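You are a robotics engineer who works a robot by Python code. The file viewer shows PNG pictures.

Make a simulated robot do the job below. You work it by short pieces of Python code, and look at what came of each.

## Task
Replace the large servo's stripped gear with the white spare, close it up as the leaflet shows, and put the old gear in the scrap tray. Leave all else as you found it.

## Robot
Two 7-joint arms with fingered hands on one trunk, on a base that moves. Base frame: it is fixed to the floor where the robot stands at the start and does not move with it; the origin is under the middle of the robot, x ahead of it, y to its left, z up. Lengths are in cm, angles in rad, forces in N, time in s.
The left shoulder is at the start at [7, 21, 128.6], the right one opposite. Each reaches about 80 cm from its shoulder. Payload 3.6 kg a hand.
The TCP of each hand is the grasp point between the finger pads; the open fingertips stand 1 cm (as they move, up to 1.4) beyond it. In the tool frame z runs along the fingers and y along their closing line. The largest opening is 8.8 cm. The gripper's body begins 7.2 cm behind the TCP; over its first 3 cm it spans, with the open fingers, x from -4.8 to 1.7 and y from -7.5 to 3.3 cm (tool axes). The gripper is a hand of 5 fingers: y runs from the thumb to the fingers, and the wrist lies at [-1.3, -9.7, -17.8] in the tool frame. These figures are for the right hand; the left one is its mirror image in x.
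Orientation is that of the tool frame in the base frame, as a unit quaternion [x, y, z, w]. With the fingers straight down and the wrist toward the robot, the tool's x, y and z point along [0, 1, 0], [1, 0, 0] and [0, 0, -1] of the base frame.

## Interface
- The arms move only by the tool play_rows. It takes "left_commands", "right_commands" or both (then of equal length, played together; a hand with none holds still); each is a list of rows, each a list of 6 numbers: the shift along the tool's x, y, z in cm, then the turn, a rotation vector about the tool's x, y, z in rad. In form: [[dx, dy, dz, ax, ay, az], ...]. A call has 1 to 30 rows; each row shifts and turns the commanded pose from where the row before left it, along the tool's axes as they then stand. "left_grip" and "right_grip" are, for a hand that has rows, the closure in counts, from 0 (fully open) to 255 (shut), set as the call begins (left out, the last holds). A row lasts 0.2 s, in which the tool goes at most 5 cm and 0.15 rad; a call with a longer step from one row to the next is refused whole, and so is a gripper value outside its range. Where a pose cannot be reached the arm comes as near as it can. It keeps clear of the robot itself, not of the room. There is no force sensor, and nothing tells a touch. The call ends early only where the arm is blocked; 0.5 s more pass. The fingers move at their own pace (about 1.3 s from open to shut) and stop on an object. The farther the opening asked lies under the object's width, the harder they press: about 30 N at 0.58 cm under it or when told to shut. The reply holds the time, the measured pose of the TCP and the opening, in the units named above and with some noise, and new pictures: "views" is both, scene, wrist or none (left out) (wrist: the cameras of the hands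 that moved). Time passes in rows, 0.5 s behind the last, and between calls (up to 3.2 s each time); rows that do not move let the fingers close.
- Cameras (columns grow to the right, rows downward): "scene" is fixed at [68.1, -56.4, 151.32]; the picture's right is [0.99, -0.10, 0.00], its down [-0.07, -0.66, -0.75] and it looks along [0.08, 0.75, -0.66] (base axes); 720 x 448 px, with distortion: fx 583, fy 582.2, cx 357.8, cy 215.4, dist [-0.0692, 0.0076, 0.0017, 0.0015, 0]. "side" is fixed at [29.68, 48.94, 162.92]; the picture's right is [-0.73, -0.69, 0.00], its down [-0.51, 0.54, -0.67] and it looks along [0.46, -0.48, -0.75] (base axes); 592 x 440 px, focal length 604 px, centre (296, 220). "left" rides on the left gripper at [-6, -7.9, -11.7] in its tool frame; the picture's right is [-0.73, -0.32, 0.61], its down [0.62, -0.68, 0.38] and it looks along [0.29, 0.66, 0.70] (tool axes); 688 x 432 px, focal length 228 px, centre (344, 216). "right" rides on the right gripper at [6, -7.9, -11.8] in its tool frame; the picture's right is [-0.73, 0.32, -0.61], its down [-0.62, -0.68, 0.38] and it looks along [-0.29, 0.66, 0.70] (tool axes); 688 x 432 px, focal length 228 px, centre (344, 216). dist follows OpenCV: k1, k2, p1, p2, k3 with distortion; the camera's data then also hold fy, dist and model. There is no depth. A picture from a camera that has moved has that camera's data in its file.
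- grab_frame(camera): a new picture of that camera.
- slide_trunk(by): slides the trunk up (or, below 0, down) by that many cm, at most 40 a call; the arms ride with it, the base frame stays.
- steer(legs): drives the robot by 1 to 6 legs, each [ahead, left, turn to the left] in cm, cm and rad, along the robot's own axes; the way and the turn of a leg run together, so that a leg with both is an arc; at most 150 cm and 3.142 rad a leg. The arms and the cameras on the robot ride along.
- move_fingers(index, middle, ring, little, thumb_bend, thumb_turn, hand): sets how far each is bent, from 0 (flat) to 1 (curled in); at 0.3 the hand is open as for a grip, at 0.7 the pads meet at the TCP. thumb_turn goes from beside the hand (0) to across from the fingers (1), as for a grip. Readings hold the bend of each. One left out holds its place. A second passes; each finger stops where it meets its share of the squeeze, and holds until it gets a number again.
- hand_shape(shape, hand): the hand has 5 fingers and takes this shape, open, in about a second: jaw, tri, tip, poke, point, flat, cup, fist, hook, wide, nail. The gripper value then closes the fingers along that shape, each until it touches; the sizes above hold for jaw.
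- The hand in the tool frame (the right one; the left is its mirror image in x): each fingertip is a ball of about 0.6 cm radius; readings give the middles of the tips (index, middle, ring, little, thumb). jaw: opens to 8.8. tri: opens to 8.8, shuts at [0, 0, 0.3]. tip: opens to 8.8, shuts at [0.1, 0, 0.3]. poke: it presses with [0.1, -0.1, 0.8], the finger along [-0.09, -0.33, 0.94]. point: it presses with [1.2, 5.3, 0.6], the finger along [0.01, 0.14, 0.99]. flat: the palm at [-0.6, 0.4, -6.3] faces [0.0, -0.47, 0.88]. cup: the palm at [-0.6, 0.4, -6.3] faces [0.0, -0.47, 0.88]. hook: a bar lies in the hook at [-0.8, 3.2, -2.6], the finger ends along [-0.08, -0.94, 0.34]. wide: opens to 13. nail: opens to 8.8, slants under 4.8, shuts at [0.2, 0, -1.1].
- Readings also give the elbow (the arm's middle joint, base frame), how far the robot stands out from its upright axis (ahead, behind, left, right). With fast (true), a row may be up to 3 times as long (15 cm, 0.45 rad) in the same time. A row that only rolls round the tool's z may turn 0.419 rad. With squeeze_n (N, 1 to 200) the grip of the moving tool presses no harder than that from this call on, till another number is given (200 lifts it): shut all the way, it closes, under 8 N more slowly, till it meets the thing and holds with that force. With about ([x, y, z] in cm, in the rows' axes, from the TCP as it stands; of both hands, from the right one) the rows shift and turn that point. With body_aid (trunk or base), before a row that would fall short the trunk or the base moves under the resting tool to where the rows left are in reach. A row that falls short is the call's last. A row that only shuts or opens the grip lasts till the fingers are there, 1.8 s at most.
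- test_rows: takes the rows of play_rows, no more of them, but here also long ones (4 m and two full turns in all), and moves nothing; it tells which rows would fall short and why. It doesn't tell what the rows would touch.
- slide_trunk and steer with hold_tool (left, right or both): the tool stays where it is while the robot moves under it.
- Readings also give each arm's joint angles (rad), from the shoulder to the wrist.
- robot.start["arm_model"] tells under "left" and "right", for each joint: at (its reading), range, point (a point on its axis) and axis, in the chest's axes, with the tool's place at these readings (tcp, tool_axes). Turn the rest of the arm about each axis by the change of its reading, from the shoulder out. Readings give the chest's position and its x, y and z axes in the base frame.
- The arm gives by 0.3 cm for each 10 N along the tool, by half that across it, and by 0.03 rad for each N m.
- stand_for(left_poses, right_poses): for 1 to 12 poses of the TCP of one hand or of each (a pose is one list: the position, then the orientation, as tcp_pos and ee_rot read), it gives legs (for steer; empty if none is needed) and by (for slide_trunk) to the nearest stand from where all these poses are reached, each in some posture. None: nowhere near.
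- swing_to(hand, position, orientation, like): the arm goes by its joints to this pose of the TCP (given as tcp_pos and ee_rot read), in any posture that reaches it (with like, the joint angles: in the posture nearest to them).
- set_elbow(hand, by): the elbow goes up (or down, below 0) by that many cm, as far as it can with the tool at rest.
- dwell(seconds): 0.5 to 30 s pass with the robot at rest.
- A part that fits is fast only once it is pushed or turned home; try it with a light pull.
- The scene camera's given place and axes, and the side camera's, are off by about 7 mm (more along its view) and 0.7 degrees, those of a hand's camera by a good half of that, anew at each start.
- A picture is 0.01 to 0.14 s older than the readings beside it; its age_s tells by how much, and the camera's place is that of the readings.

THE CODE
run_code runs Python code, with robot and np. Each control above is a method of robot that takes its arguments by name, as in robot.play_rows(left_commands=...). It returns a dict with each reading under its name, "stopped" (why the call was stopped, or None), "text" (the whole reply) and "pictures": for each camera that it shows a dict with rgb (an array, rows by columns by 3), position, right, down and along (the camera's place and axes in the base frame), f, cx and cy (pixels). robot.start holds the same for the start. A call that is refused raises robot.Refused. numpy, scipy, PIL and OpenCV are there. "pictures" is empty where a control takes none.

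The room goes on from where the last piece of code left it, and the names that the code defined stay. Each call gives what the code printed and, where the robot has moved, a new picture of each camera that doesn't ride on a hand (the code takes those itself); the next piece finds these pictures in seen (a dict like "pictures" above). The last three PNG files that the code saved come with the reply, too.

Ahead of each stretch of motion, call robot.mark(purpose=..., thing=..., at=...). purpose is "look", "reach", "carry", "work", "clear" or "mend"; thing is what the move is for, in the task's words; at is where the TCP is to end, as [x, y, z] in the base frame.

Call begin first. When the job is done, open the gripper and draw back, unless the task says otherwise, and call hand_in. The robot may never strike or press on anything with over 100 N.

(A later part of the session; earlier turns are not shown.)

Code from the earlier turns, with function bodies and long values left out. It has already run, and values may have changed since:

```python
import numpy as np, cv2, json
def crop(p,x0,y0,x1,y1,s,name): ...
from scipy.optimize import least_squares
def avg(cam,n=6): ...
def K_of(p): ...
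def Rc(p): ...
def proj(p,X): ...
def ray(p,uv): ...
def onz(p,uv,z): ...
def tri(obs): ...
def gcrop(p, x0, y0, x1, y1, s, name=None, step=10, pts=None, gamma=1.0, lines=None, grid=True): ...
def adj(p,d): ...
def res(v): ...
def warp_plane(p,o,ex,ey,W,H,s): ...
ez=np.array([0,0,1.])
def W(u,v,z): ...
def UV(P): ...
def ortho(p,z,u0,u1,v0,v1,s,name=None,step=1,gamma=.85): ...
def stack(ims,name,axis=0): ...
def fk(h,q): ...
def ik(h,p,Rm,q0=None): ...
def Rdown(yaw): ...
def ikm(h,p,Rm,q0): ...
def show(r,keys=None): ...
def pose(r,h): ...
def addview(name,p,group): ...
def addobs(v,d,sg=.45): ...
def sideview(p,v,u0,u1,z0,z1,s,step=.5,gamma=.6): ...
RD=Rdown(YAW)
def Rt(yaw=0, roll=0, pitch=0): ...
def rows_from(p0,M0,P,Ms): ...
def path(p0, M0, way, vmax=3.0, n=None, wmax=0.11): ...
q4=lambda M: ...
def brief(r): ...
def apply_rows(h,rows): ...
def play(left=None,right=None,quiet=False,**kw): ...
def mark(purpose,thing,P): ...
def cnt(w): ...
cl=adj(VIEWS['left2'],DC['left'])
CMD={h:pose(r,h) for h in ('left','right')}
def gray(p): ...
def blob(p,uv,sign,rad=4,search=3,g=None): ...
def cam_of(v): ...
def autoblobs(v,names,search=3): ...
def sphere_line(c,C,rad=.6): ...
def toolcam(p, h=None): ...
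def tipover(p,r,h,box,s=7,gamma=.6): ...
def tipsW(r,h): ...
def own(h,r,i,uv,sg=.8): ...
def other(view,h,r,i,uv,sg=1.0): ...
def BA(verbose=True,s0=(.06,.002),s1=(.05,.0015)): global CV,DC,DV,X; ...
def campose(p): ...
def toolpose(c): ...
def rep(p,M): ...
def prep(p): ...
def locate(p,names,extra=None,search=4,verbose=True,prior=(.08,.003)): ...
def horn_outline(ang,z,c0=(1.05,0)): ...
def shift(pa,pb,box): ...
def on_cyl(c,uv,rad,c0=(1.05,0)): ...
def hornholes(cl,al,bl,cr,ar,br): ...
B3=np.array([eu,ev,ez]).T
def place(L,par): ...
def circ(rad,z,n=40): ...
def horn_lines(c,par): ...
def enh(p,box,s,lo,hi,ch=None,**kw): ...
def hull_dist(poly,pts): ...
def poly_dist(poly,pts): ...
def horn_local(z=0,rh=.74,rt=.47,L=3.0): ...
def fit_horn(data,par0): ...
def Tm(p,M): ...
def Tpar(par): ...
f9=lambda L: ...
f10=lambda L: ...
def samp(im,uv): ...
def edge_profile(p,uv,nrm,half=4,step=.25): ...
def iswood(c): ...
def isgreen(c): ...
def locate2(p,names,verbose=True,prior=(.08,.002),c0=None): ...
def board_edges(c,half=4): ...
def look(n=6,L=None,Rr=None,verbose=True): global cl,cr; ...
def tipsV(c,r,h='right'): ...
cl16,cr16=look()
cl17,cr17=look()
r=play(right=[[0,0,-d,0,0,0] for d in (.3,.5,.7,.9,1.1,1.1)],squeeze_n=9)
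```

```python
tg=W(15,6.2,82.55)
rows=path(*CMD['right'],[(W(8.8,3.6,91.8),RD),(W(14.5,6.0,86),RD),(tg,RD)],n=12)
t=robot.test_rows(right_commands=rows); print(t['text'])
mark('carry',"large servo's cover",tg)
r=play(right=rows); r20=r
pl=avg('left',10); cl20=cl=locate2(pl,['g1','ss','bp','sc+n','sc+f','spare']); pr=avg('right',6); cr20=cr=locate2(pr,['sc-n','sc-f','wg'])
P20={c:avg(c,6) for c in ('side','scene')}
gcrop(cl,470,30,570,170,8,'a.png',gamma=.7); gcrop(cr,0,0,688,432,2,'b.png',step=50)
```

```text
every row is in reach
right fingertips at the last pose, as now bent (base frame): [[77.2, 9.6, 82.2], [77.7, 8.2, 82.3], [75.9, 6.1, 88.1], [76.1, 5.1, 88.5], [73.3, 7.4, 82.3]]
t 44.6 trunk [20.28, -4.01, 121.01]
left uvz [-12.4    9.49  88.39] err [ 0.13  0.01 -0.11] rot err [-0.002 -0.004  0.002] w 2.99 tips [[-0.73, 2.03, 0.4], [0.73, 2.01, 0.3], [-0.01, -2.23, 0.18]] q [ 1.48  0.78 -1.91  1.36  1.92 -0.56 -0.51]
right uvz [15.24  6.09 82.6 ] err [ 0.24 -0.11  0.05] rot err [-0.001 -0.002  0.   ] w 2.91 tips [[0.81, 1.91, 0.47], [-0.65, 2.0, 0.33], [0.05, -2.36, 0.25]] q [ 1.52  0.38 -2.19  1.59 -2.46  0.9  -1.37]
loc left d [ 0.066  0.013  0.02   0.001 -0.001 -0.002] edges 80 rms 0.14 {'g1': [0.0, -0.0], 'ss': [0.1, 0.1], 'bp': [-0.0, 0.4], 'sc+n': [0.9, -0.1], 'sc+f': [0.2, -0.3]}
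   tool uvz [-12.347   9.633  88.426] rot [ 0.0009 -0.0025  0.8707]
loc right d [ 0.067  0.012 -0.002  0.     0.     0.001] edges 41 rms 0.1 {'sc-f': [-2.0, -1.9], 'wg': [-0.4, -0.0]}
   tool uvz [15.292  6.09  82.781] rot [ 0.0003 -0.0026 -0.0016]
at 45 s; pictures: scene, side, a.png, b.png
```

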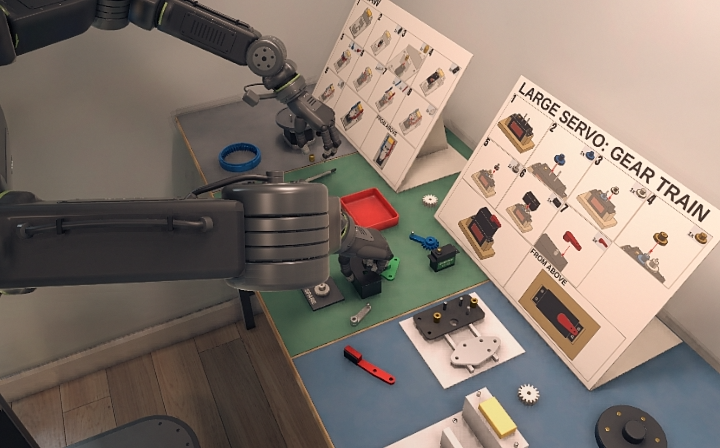

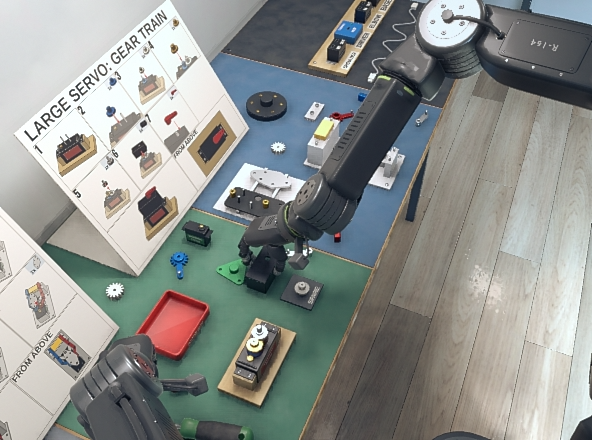

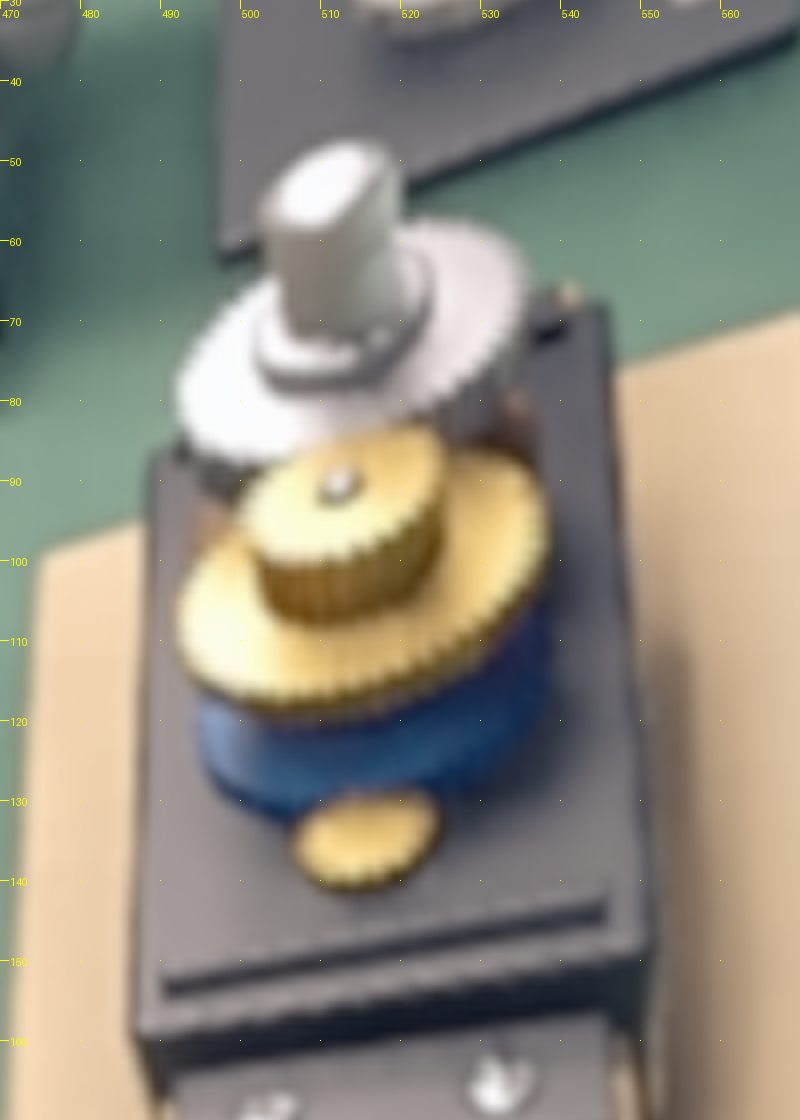

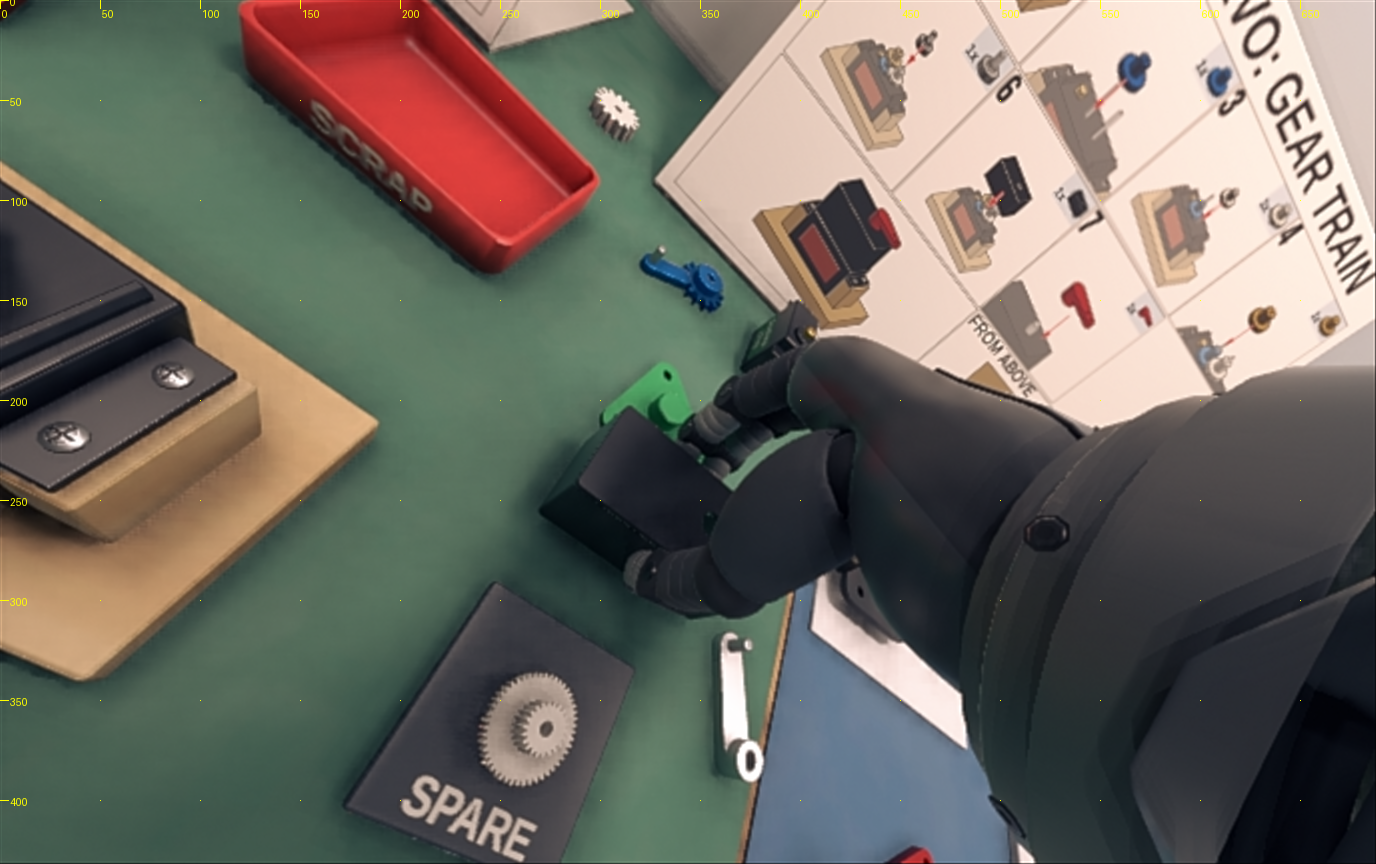

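```python
COVER_SET=dict(cmd=CMD['right'],cr=cr20,r=r20)
mark('clear',"large servo's cover",W(15,6.2,86))
r=play(right=[[0]*6],right_grip=cnt(4.7),quiet=True)
pr=avg('right',4); cr21=locate2(pr,['wg','g1']); COVER_SET['open']=cr21
tg=W(1.08,0,91.5)
mark('reach',"output gear",W(1.08,0,87.5))
rows=path(*CMD['right'],[(W(14.8,6.1,86),RD),(W(8,2.8,91),RD),(tg,RD)],n=11)
r=play(right=rows); r22=r
cl22,cr22=look(10,L=['g1','ss','bp','sc+n','sc+f','spare'])
gcrop(cr,260,225,370,335,9,'a.png',gamma=.7,step=5); gcrop(cr,0,0,688,432,2,'b.png',step=50)
gcrop(P20['side'],225,310,295,395,10,'c.png',gamma=.8,step=5)
```

```text
loc right d [ 0.044  0.03   0.067 -0.001  0.     0.001] edges 42 rms 0.11 {'wg': [-0.2, -0.1], 'g1': [-0.0, -0.0]}
   tool uvz [15.27   6.135 82.7  ] rot [-0.0013 -0.0019 -0.0021]
t 49.0 trunk [20.04, -3.92, 121.24]
left uvz [-12.44   9.49  88.39] err [ 0.08  0.   -0.11] rot err [-0.002 -0.001 -0.001] w 2.99 tips [[-0.73, 2.03, 0.4], [0.73, 2.01, 0.3], [-0.01, -2.23, 0.18]] q [ 1.47  0.78 -1.91  1.35  1.92 -0.56 -0.52]
right uvz [ 1.06 -0.1  91.7 ] err [-0.02 -0.1   0.2 ] rot err [-0.002 -0.003  0.   ] w 4.75 tips [[0.69, 2.92, 0.44], [-0.66, 2.92, 0.38], [0.03, -3.09, 0.25]] q [ 1.66  0.08 -2.04  1.69 -2.24  1.22 -1.26]
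loc left d [ 0.055  0.018  0.025  0.002 -0.002 -0.001] edges 80 rms 0.19 {'g1': [-0.1, 0.0], 'ss': [0.1, 0.2], 'bp': [0.0, 0.2], 'sc+n': [1.1, -0.2], 'sc+f': [0.3, -0.0]}
   tool uvz [-12.4     9.625  88.412] rot [ 0.0013 -0.003   0.8704]
loc right d [ 0.045 -0.089 -0.012  0.    -0.001 -0.001] edges 70 rms 0.59 {'spare': [0.0, -0.0], 'wl': [-0.2, 0.1], 'sc+n': [-0.8, -0.5], 'sc+f': [-0.7, -0.3]}
   tool uvz [ 1.088 -0.103 91.715] rot [-0.0021 -0.0031 -0.0012]
at 49 s; pictures: scene, side, a.png, b.png, c.png
```

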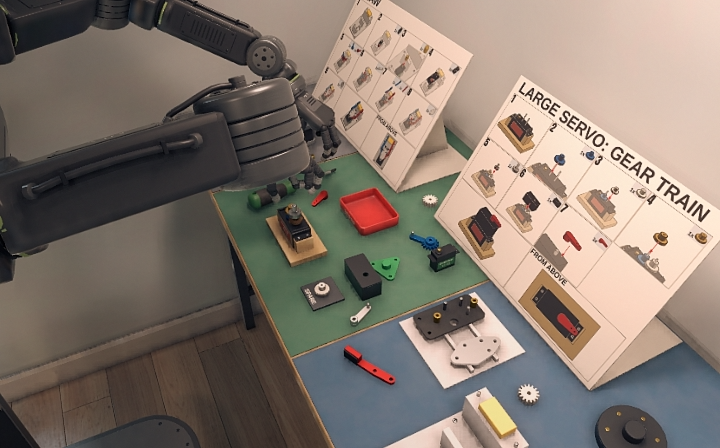

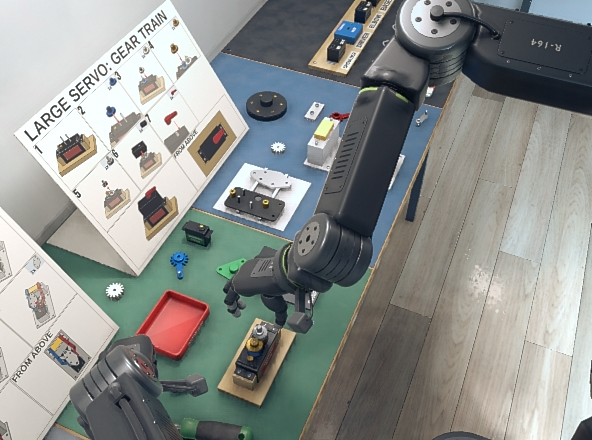

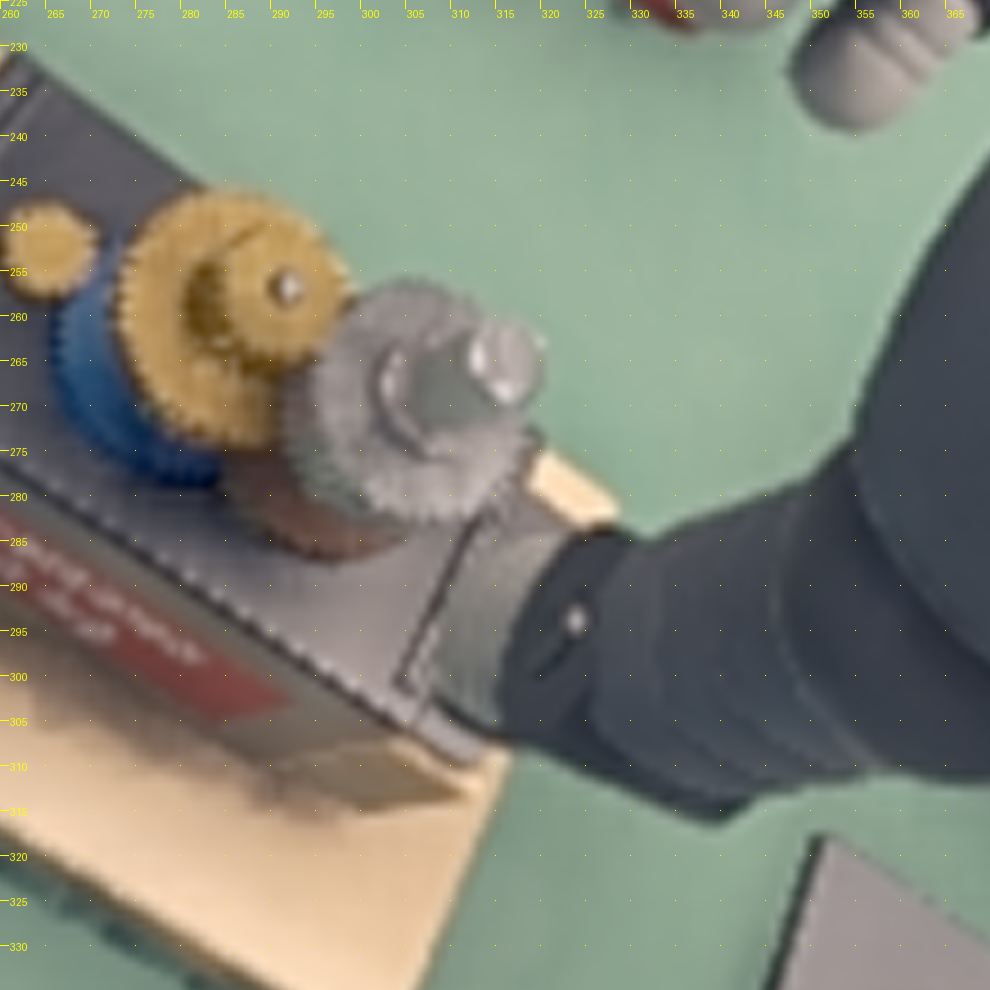

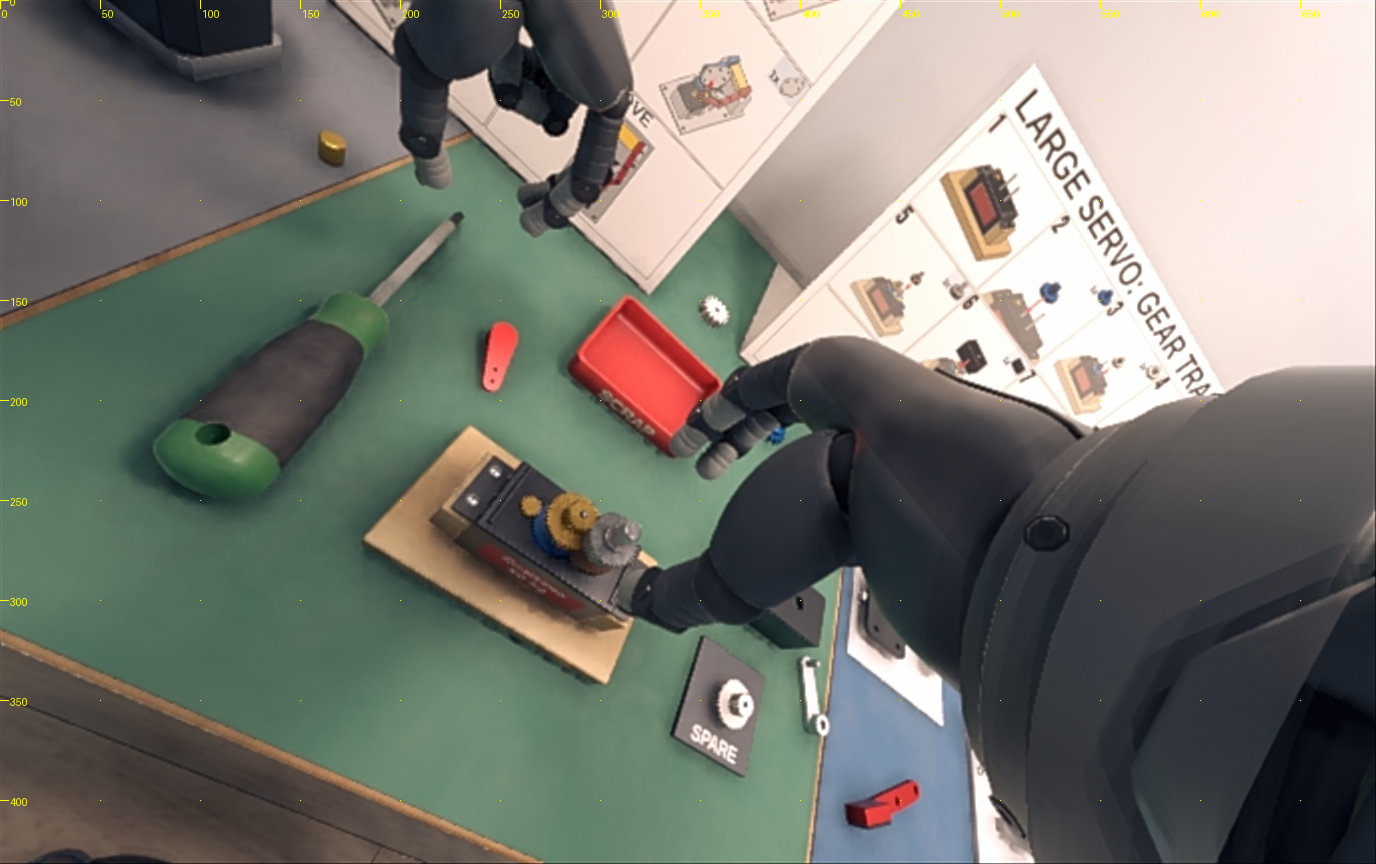

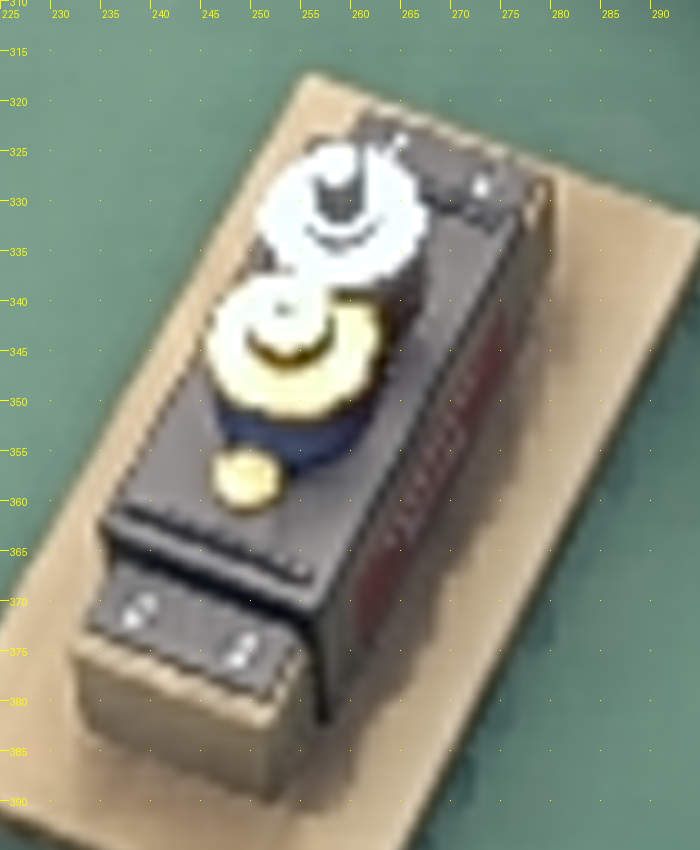

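```python
def cpts(o,s,L): return np.array([(o[0]+a/s,o[1]+b/s) for a,b in L])
def circ_res(c,pts,u,v,z,rad):
    return poly_dist(proj(c,W(u,v,z)+circ(rad,0,90)@B3.T),pts)
def fit_circle(data,x0,fix=None,name=''):
    x0=np.array(x0,float); free=[i for i in range(4) if not fix or i not in fix]
    def full(x): y=x0.copy(); y[free]=x; return y
    s=least_squares(lambda x:np.concatenate([circ_res(c,p,*full(x)) for c,p in data]),x0[free],loss='soft_l1',f_scale=.5)
    print(name,'u,v,z,r',full(s.x).round(3),'rms',np.sqrt((s.fun**2).mean()).round(2)); return full(s.x)
L_=lambda L:cpts((470,30),8,L); R_=lambda L:cpts((260,225),9,L)
for n,a,b in [('pin1 top',(340,484),(287,288)),('shaft top',(322,185),(507,361)),('motor pinion',(367,837),(50,247))]:
    P,e=tri([(cl20,L_([a])[0]),(cr22,R_([b])[0])]); print(n,UV(P).round(3),e)
G={}
G['out_top']=fit_circle([(cl20,L_([(177,390),(200,330),(250,282),(440,218),(500,235),(527,285),(505,350),(440,405),(260,462),(200,445)])),(cr22,R_([(410,277),(470,298),(340,318),(312,400),(330,470),(390,515),(450,520),(505,490)]))],[1.08,0,87,1.1],name='out disc top')
G['out_bot']=fit_circle([(cl20,L_([(230,497),(185,470),(490,425),(525,370)])),(cr22,R_([(280,400),(295,470),(350,525),(400,540)]))],G['out_top']-[0,0,.5,0],fix=[0,1,3],name='out disc bottom')
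G['br_top']=fit_circle([(cl20,L_([(178,620),(200,565),(250,690),(330,695),(440,655),(520,590),(548,520),(530,465),(480,450)])),(cr22,R_([(230,190),(160,210),(118,300),(150,395),(230,443),(300,212),(345,275)]))],[-.6,0,86,1.2],name='brass disc top')
G['br_pin']=fit_circle([(cl20,L_([(243,515),(270,475),(350,435),(410,427),(443,460),(420,515),(350,550),(280,555)])),(cr22,R_([(222,285),(250,232),(300,220),(348,290),(320,350),(270,360),(232,330)]))],[-.6,0,87,.6],name='brass pinion top')
G['br_bot']=fit_circle([(cl20,L_([(250,715),(330,722),(440,685),(510,630)]))],G['br_top']-[0,0,.3,0],fix=[0,1,3],name='brass disc bottom')
G['collar']=fit_circle([(cl20,L_([(255,345),(280,375),(340,375),(400,335),(428,285),(410,250)])),(cr22,R_([(382,385),(395,345),(395,435),(430,455)]))],[1.08,0,87.3,.5],fix=[0,1],name='collar top')
G['shaft']=fit_circle([(cl20,L_([(263,210),(290,160),(350,141),(395,165)])),(cr22,R_([(505,320),(543,360),(510,403),(470,358)]))],[1.08,0,88.55,.35],name='shaft top')
G['old']=fit_circle([(cr22,R_([(220,475),(250,525),(310,560),(360,560),(400,540)]))],[1.08,0,85.2,1.22],fix=[0,1,3],name='old disc bottom')
G['blue']=fit_circle([(cl20,L_([(198,750),(230,805),(280,822),(470,790),(530,740),(552,680)])),(cr22,R_([(50,360),(75,430),(130,477),(190,487)]))],[G['br_top'][0],0,84.8,1.25],fix=[0,1],name='blue disc bottom')
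def gl(c,keys): return [proj(c,W(*G[k][:3])+circ(G[k][3],0,60)@B3.T) for k in keys]
stack([gcrop(cl20,480,40,560,170,7,gamma=.7,lines=gl(cl20,G)),gcrop(cr22,255,230,335,310,10,gamma=.7,lines=gl(cr22,G))],'a.png',1)
stack([gcrop(cr20,230,325,300,405,9,gamma=.7,step=5),gcrop(cl20,500,0,560,45,12,gamma=.7,step=5)],'b.png',1)
```

```text
pin1 top [-0.606 -0.004 87.292] [-0.  -0.  -0.1  0. ]
shaft top [ 1.09  -0.001 88.603] [-0. -0. -0.  0.]
motor pinion [-2.231  0.006 85.049] [-0.3 -0.3 -0.5  0.2]
out disc top u,v,z,r [ 1.101 -0.019 87.147  1.158] rms 0.49
out disc bottom u,v,z,r [ 1.101 -0.019 86.56   1.158] rms 0.55
brass disc top u,v,z,r [-0.631 -0.033 86.389  1.205] rms 0.35
brass pinion top u,v,z,r [-0.585  0.003 87.187  0.63 ] rms 0.38
brass disc bottom u,v,z,r [-0.631 -0.033 86.054  1.205] rms 0.24
collar top u,v,z,r [ 1.08   0.    87.412  0.59 ] rms 0.52
shaft top u,v,z,r [ 1.074 -0.028 88.633  0.391] rms 0.42
old disc bottom u,v,z,r [ 1.08   0.    85.325  1.22 ] rms 0.13
blue disc bottom u,v,z,r [-0.631  0.    84.768  1.248] rms 0.66
at 49 s; pictures: a.png, b.png
```

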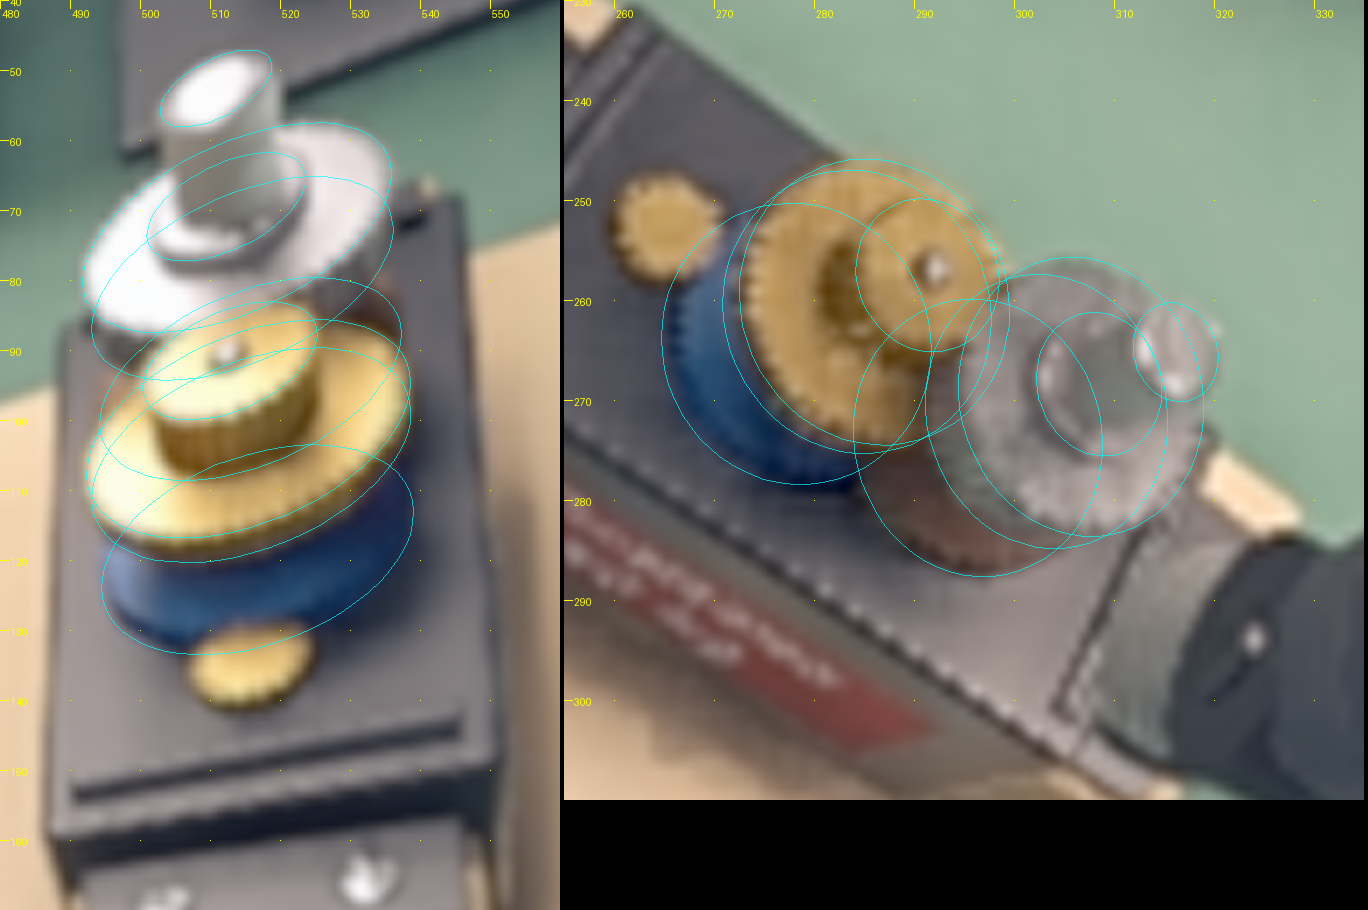

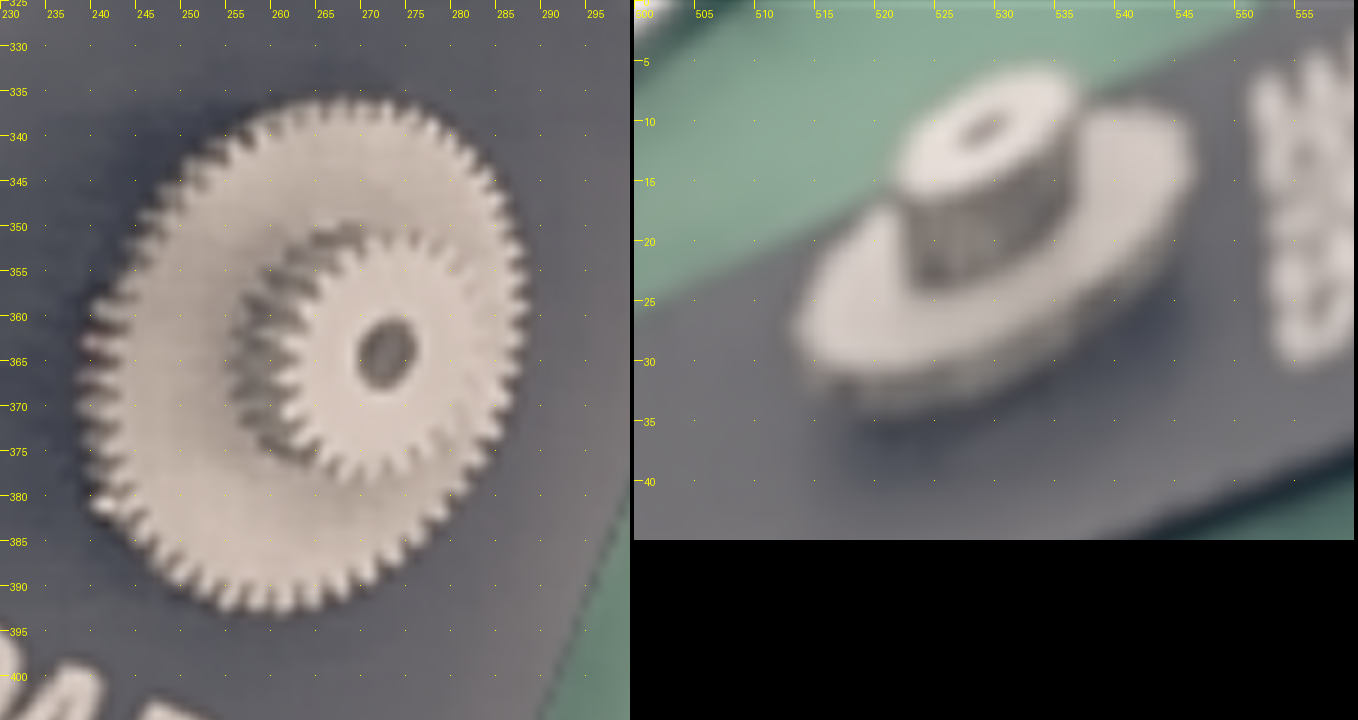

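```python
PIN1=np.array([-0.606,0.0]); PIN2=np.array([1.09,0.0])
LL=['g1','ss','bp','sc+n','sc+f']
CMD['right']=toolpose(cr22)
tg=W(1.09,-.05,88.37)
mark('reach',"output gear",tg)
r=play(right=path(*CMD['right'],[(W(1.09,-.05,90),RD),(tg,RD)],n=5),right_grip=cnt(2.0))
cl23,cr23=look(); Tv=tipsV(cr,r); print([np.round(UV(Tv[i]),2) for i in (0,1,4)])
def two(name,Tv=None,ll=None,lr=None,boxl=(460,10,570,130),boxr=(295,205,385,303),gamma=.6):
    a=[sphere_line(cl,Tv[i]) for i in (0,1,4)] if Tv is not None else []; b=[sphere_line(cr,Tv[i]) for i in (0,1,4)] if Tv is not None else []
    stack([gcrop(cl,*boxl,7,gamma=gamma,lines=a+(ll or []),step=10),gcrop(cr,*boxr,8.5,gamma=gamma,lines=b+(lr or []),step=10)],name,1)
two('a.png',Tv)
```

```text
t 50.4 trunk [20.06, -3.93, 121.24]
left uvz [-12.43   9.49  88.38] err [ 0.1   0.01 -0.12] rot err [-0.002 -0.001 -0.001] w 2.99 tips [[-0.73, 2.03, 0.4], [0.73, 2.01, 0.3], [-0.01, -2.23, 0.18]] q [ 1.47  0.78 -1.91  1.35  1.92 -0.56 -0.52]
right uvz [ 1.07 -0.08 88.25] err [-0.02 -0.03 -0.12] rot err [-0.001 -0.002  0.   ] w 1.83 tips [[0.75, 1.56, 0.43], [-0.78, 1.6, 0.32], [-0.02, -1.59, 0.29]] q [ 1.59  0.06 -2.08  1.64 -2.3   1.18 -1.24]
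loc left d [ 0.07   0.017  0.027  0.001 -0.002 -0.001] edges 80 rms 0.19 {'g1': [-0.1, -0.0], 'ss': [0.0, 0.1], 'bp': [0.1, 0.3], 'sc+n': [1.1, -0.0], 'sc+f': [0.3, 0.1]}
   tool uvz [-12.385   9.627  88.406] rot [ 0.0009 -0.0033  0.8705]
loc right d [ 0.014  0.093 -0.025  0.002 -0.001  0.   ] edges 63 rms 0.19 {'spare': [-0.0, -0.0], 'wl': [-0.0, 0.0], 'sc+n': [-0.9, -0.7], 'sc+f': [-0.7, -0.3]}
   tool uvz [ 1.122  0.029 88.388] rot [-0.0008 -0.002  -0.001 ]
[array([ 0.37,  1.59, 87.96]), array([ 1.9 ,  1.63, 88.07]), array([ 1.14, -1.56, 88.1 ])]
at 50 s; pictures: scene, side, a.png
```

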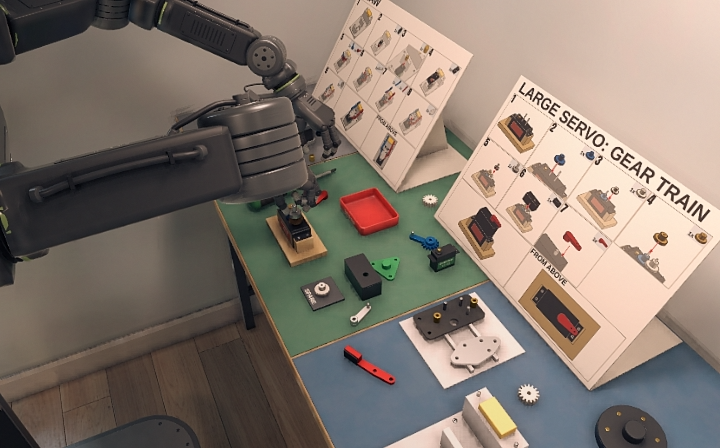

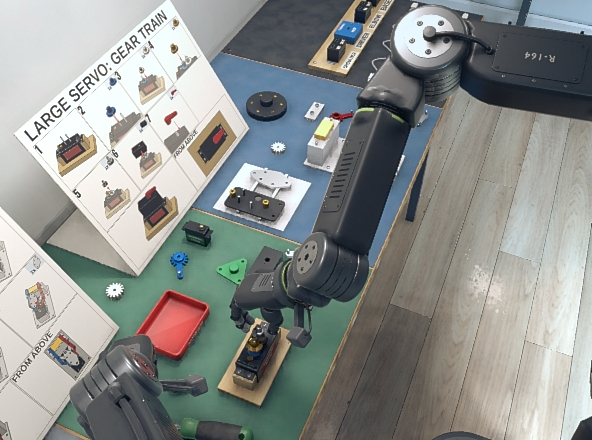

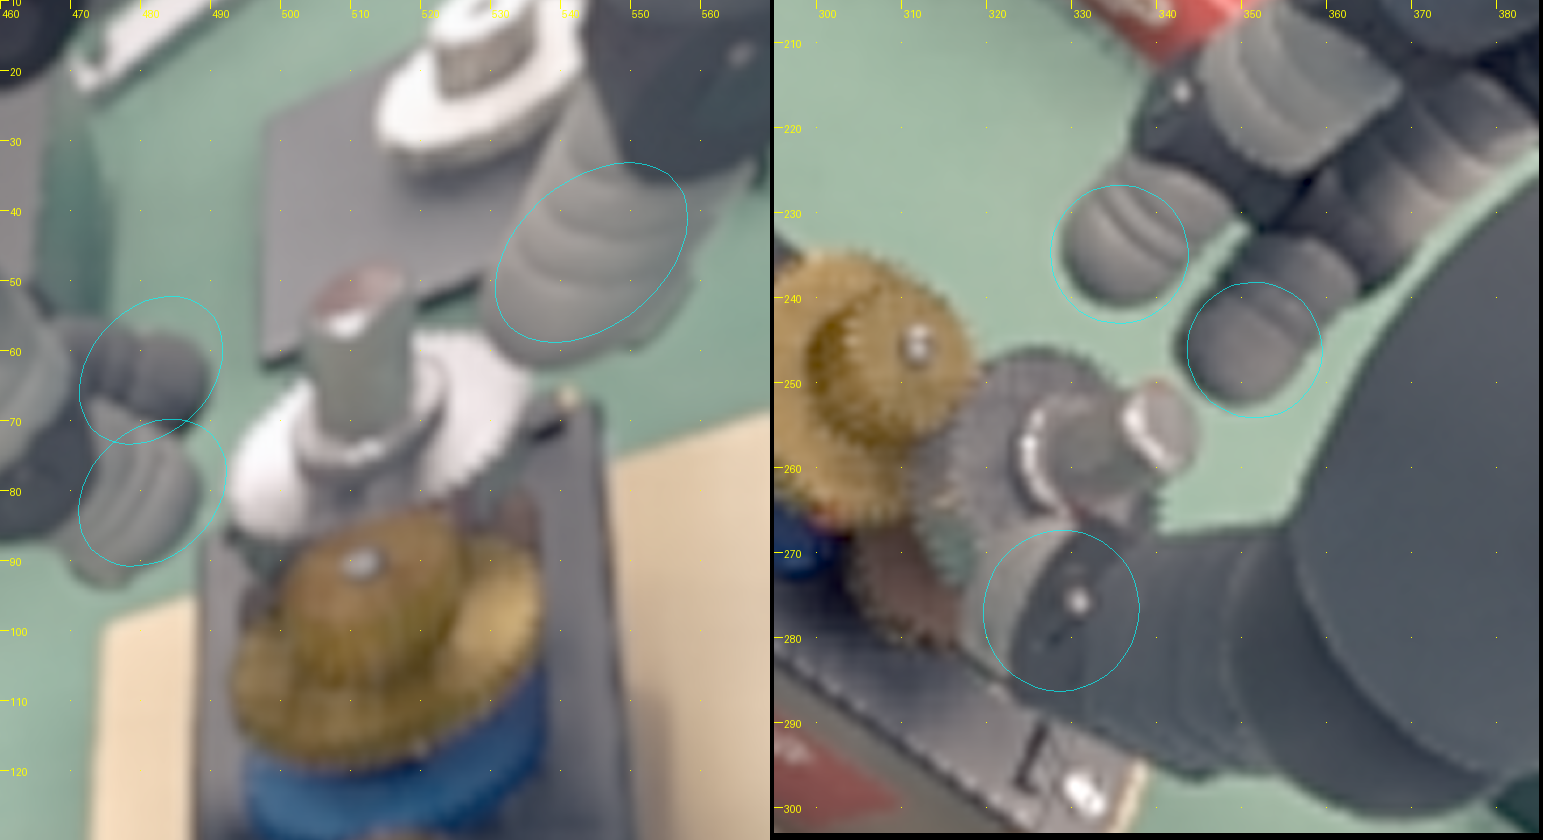

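```python
mark('reach',"output gear",CMD['right'][0])
r=play(right=[[0]*6],right_grip=250,squeeze_n=3); r24=r; print(r['right_bend'])
cl24,cr24=look(); Tv=tipsV(cr,r); print([np.round(UV(Tv[i]),2) for i in (0,1,4)])
two('a.png',Tv)
```

```text
t 51.7 trunk [20.01, -3.95, 121.24]
left uvz [-12.43   9.46  88.4 ] err [ 0.1  -0.02 -0.1 ] rot err [-0.002 -0.001 -0.001] w 2.99 tips [[-0.73, 2.03, 0.4], [0.73, 2.01, 0.3], [-0.01, -2.23, 0.18]] q [ 1.47  0.78 -1.91  1.35  1.92 -0.56 -0.52]
right uvz [ 1.19 -0.11 88.29] err [ 0.1  -0.06 -0.08] rot err [-0.001 -0.002  0.   ] w 0.52 tips [[0.75, 0.66, 0.26], [-0.81, 0.57, 0.15], [-0.04, -0.91, 0.15]] q [ 1.59  0.06 -2.08  1.64 -2.3   1.18 -1.24]
[0.7, 0.7, 0.98, 0.99, 0.67, 1.0]
loc left d [ 0.057  0.02   0.031  0.001 -0.002 -0.001] edges 80 rms 0.16 {'g1': [0.0, -0.1], 'ss': [-0.1, 0.2], 'bp': [0.1, 0.3], 'sc+n': [0.9, -0.2], 'sc+f': [-0.0, -0.0]}
   tool uvz [-12.385   9.608  88.422] rot [ 0.0007 -0.0034  0.8708]
loc right d [-0.08  -0.038  0.004 -0.     0.001  0.   ] edges 63 rms 0.21 {'spare': [-0.0, -0.1], 'wl': [-0.0, 0.0], 'sc+n': [-1.1, -0.6], 'sc+f': [-0.0, 0.3]}
   tool uvz [ 1.116 -0.003 88.402] rot [-0.0007 -0.0008 -0.001 ]
[array([ 0.37,  0.66, 88.14]), array([ 1.93,  0.57, 88.25]), array([ 1.16, -0.91, 88.25])]
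at 52 s; pictures: scene, side, a.png
```

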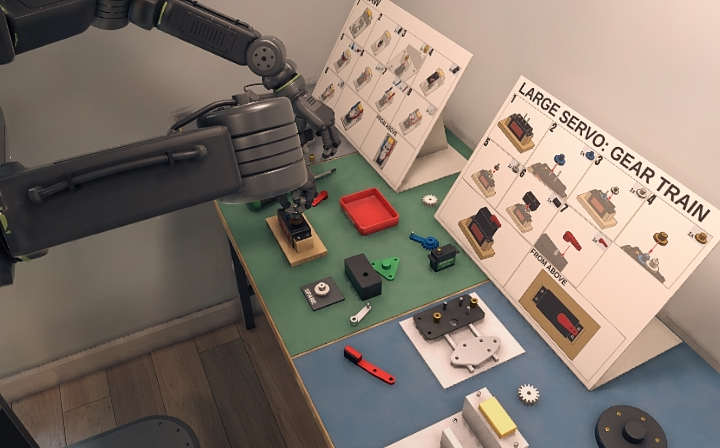

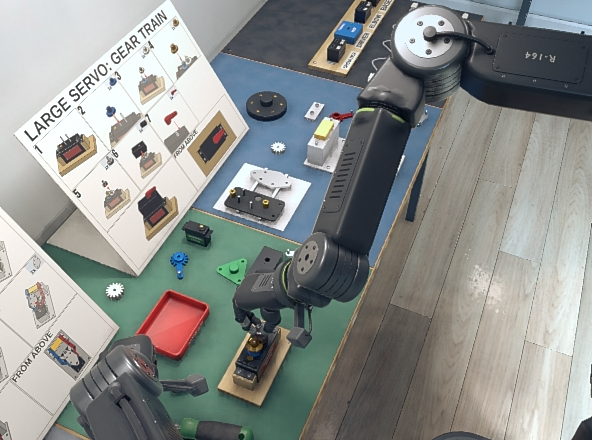

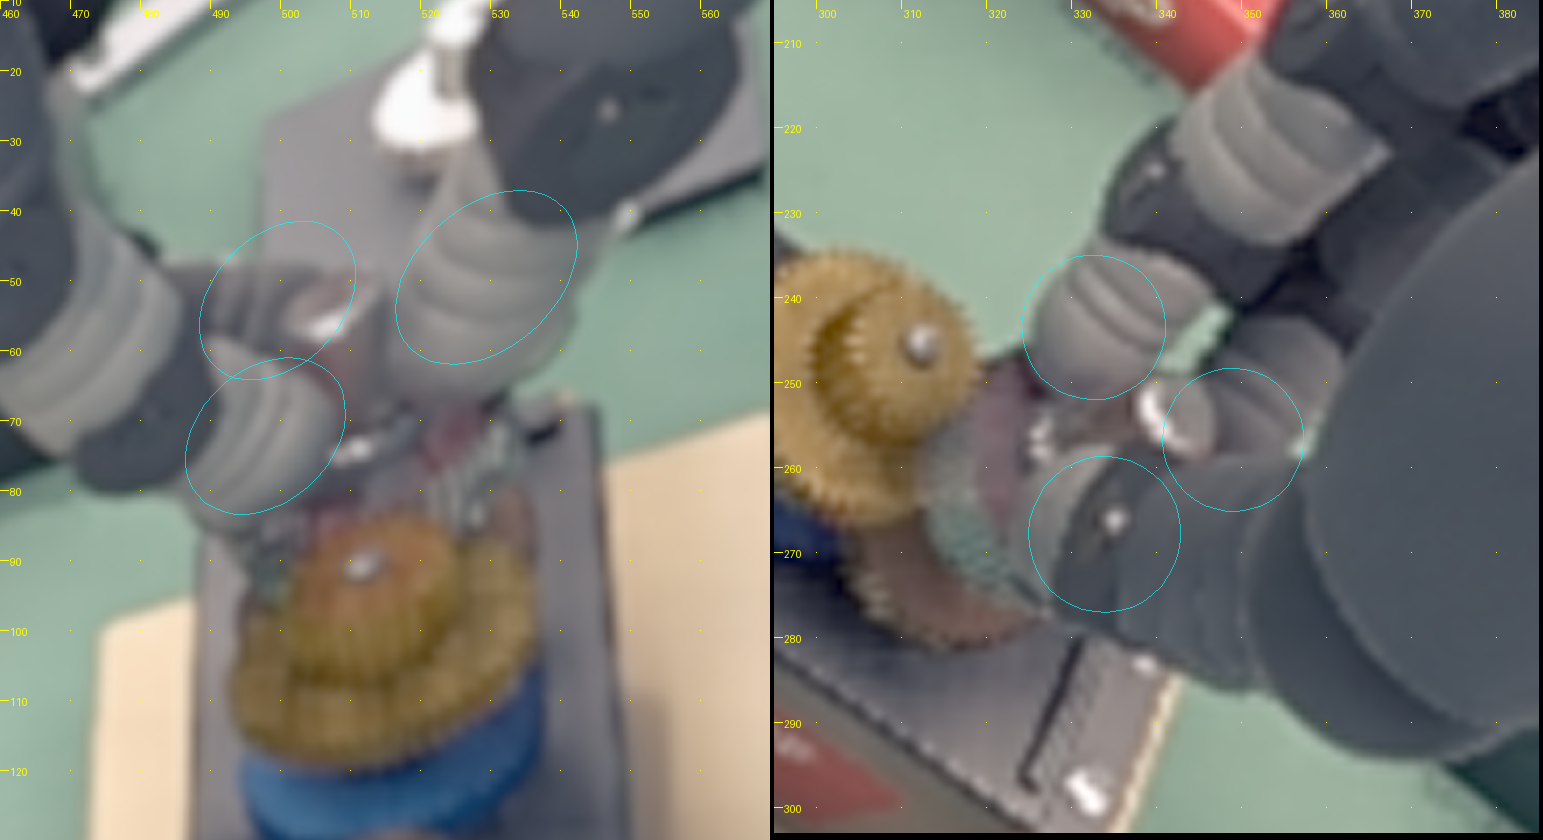

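```python
mark('carry',"output gear",CMD['right'][0]+1.5*ez)
r=play(right=[[0,0,-d,0,0,0] for d in (.15,.25,.3,.4,.4)]); r25=r; print(r['right_bend'])
cl25,cr25=look(8); Tv=tipsV(cr,r); print([np.round(UV(Tv[i]),2) for i in (0,1,4)])
two('a.png',boxl=(460,0,570,130),boxr=(280,205,380,310))
```

```text
t 53.3 trunk [20.05, -3.94, 121.24]
left uvz [-12.43   9.48  88.39] err [ 0.09 -0.   -0.11] rot err [-0.002 -0.001 -0.001] w 2.99 tips [[-0.73, 2.03, 0.4], [0.73, 2.01, 0.3], [-0.01, -2.23, 0.18]] q [ 1.47  0.78 -1.91  1.35  1.92 -0.56 -0.52]
right uvz [ 1.1  -0.08 89.64] err [ 0.01 -0.03 -0.23] rot err [-0.001 -0.002  0.   ] w 0.37 tips [[0.75, 0.54, 0.31], [-0.81, 0.57, 0.15], [0.08, -0.74, 0.2]] q [ 1.62  0.07 -2.06  1.67 -2.28  1.2  -1.25]
[0.7, 0.71, 0.98, 0.99, 0.68, 1.0]
loc left d [ 0.073  0.013  0.027  0.001 -0.002 -0.001] edges 80 rms 0.17 {'g1': [-0.0, 0.0], 'ss': [0.0, 0.1], 'bp': [0.0, 0.4], 'sc+n': [1.2, -0.1], 'sc+f': [0.3, -0.0]}
   tool uvz [-12.377   9.625  88.407] rot [ 0.0007 -0.0035  0.8706]
loc right d [ 0.018 -0.048 -0.024  0.    -0.    -0.001] edges 75 rms 0.31 {'spare': [-0.0, 0.1], 'wl': [-0.1, 0.0], 'sc+n': [-0.4, -0.0], 'sc+f': [-0.6, -0.2]}
   tool uvz [ 1.187 -0.059 89.766] rot [-0.0022 -0.0021 -0.001 ]
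[array([ 0.44,  0.48, 89.46]), array([ 2.  ,  0.51, 89.62]), array([ 1.11, -0.8 , 89.56])]
at 53 s; pictures: scene, side, a.png
```

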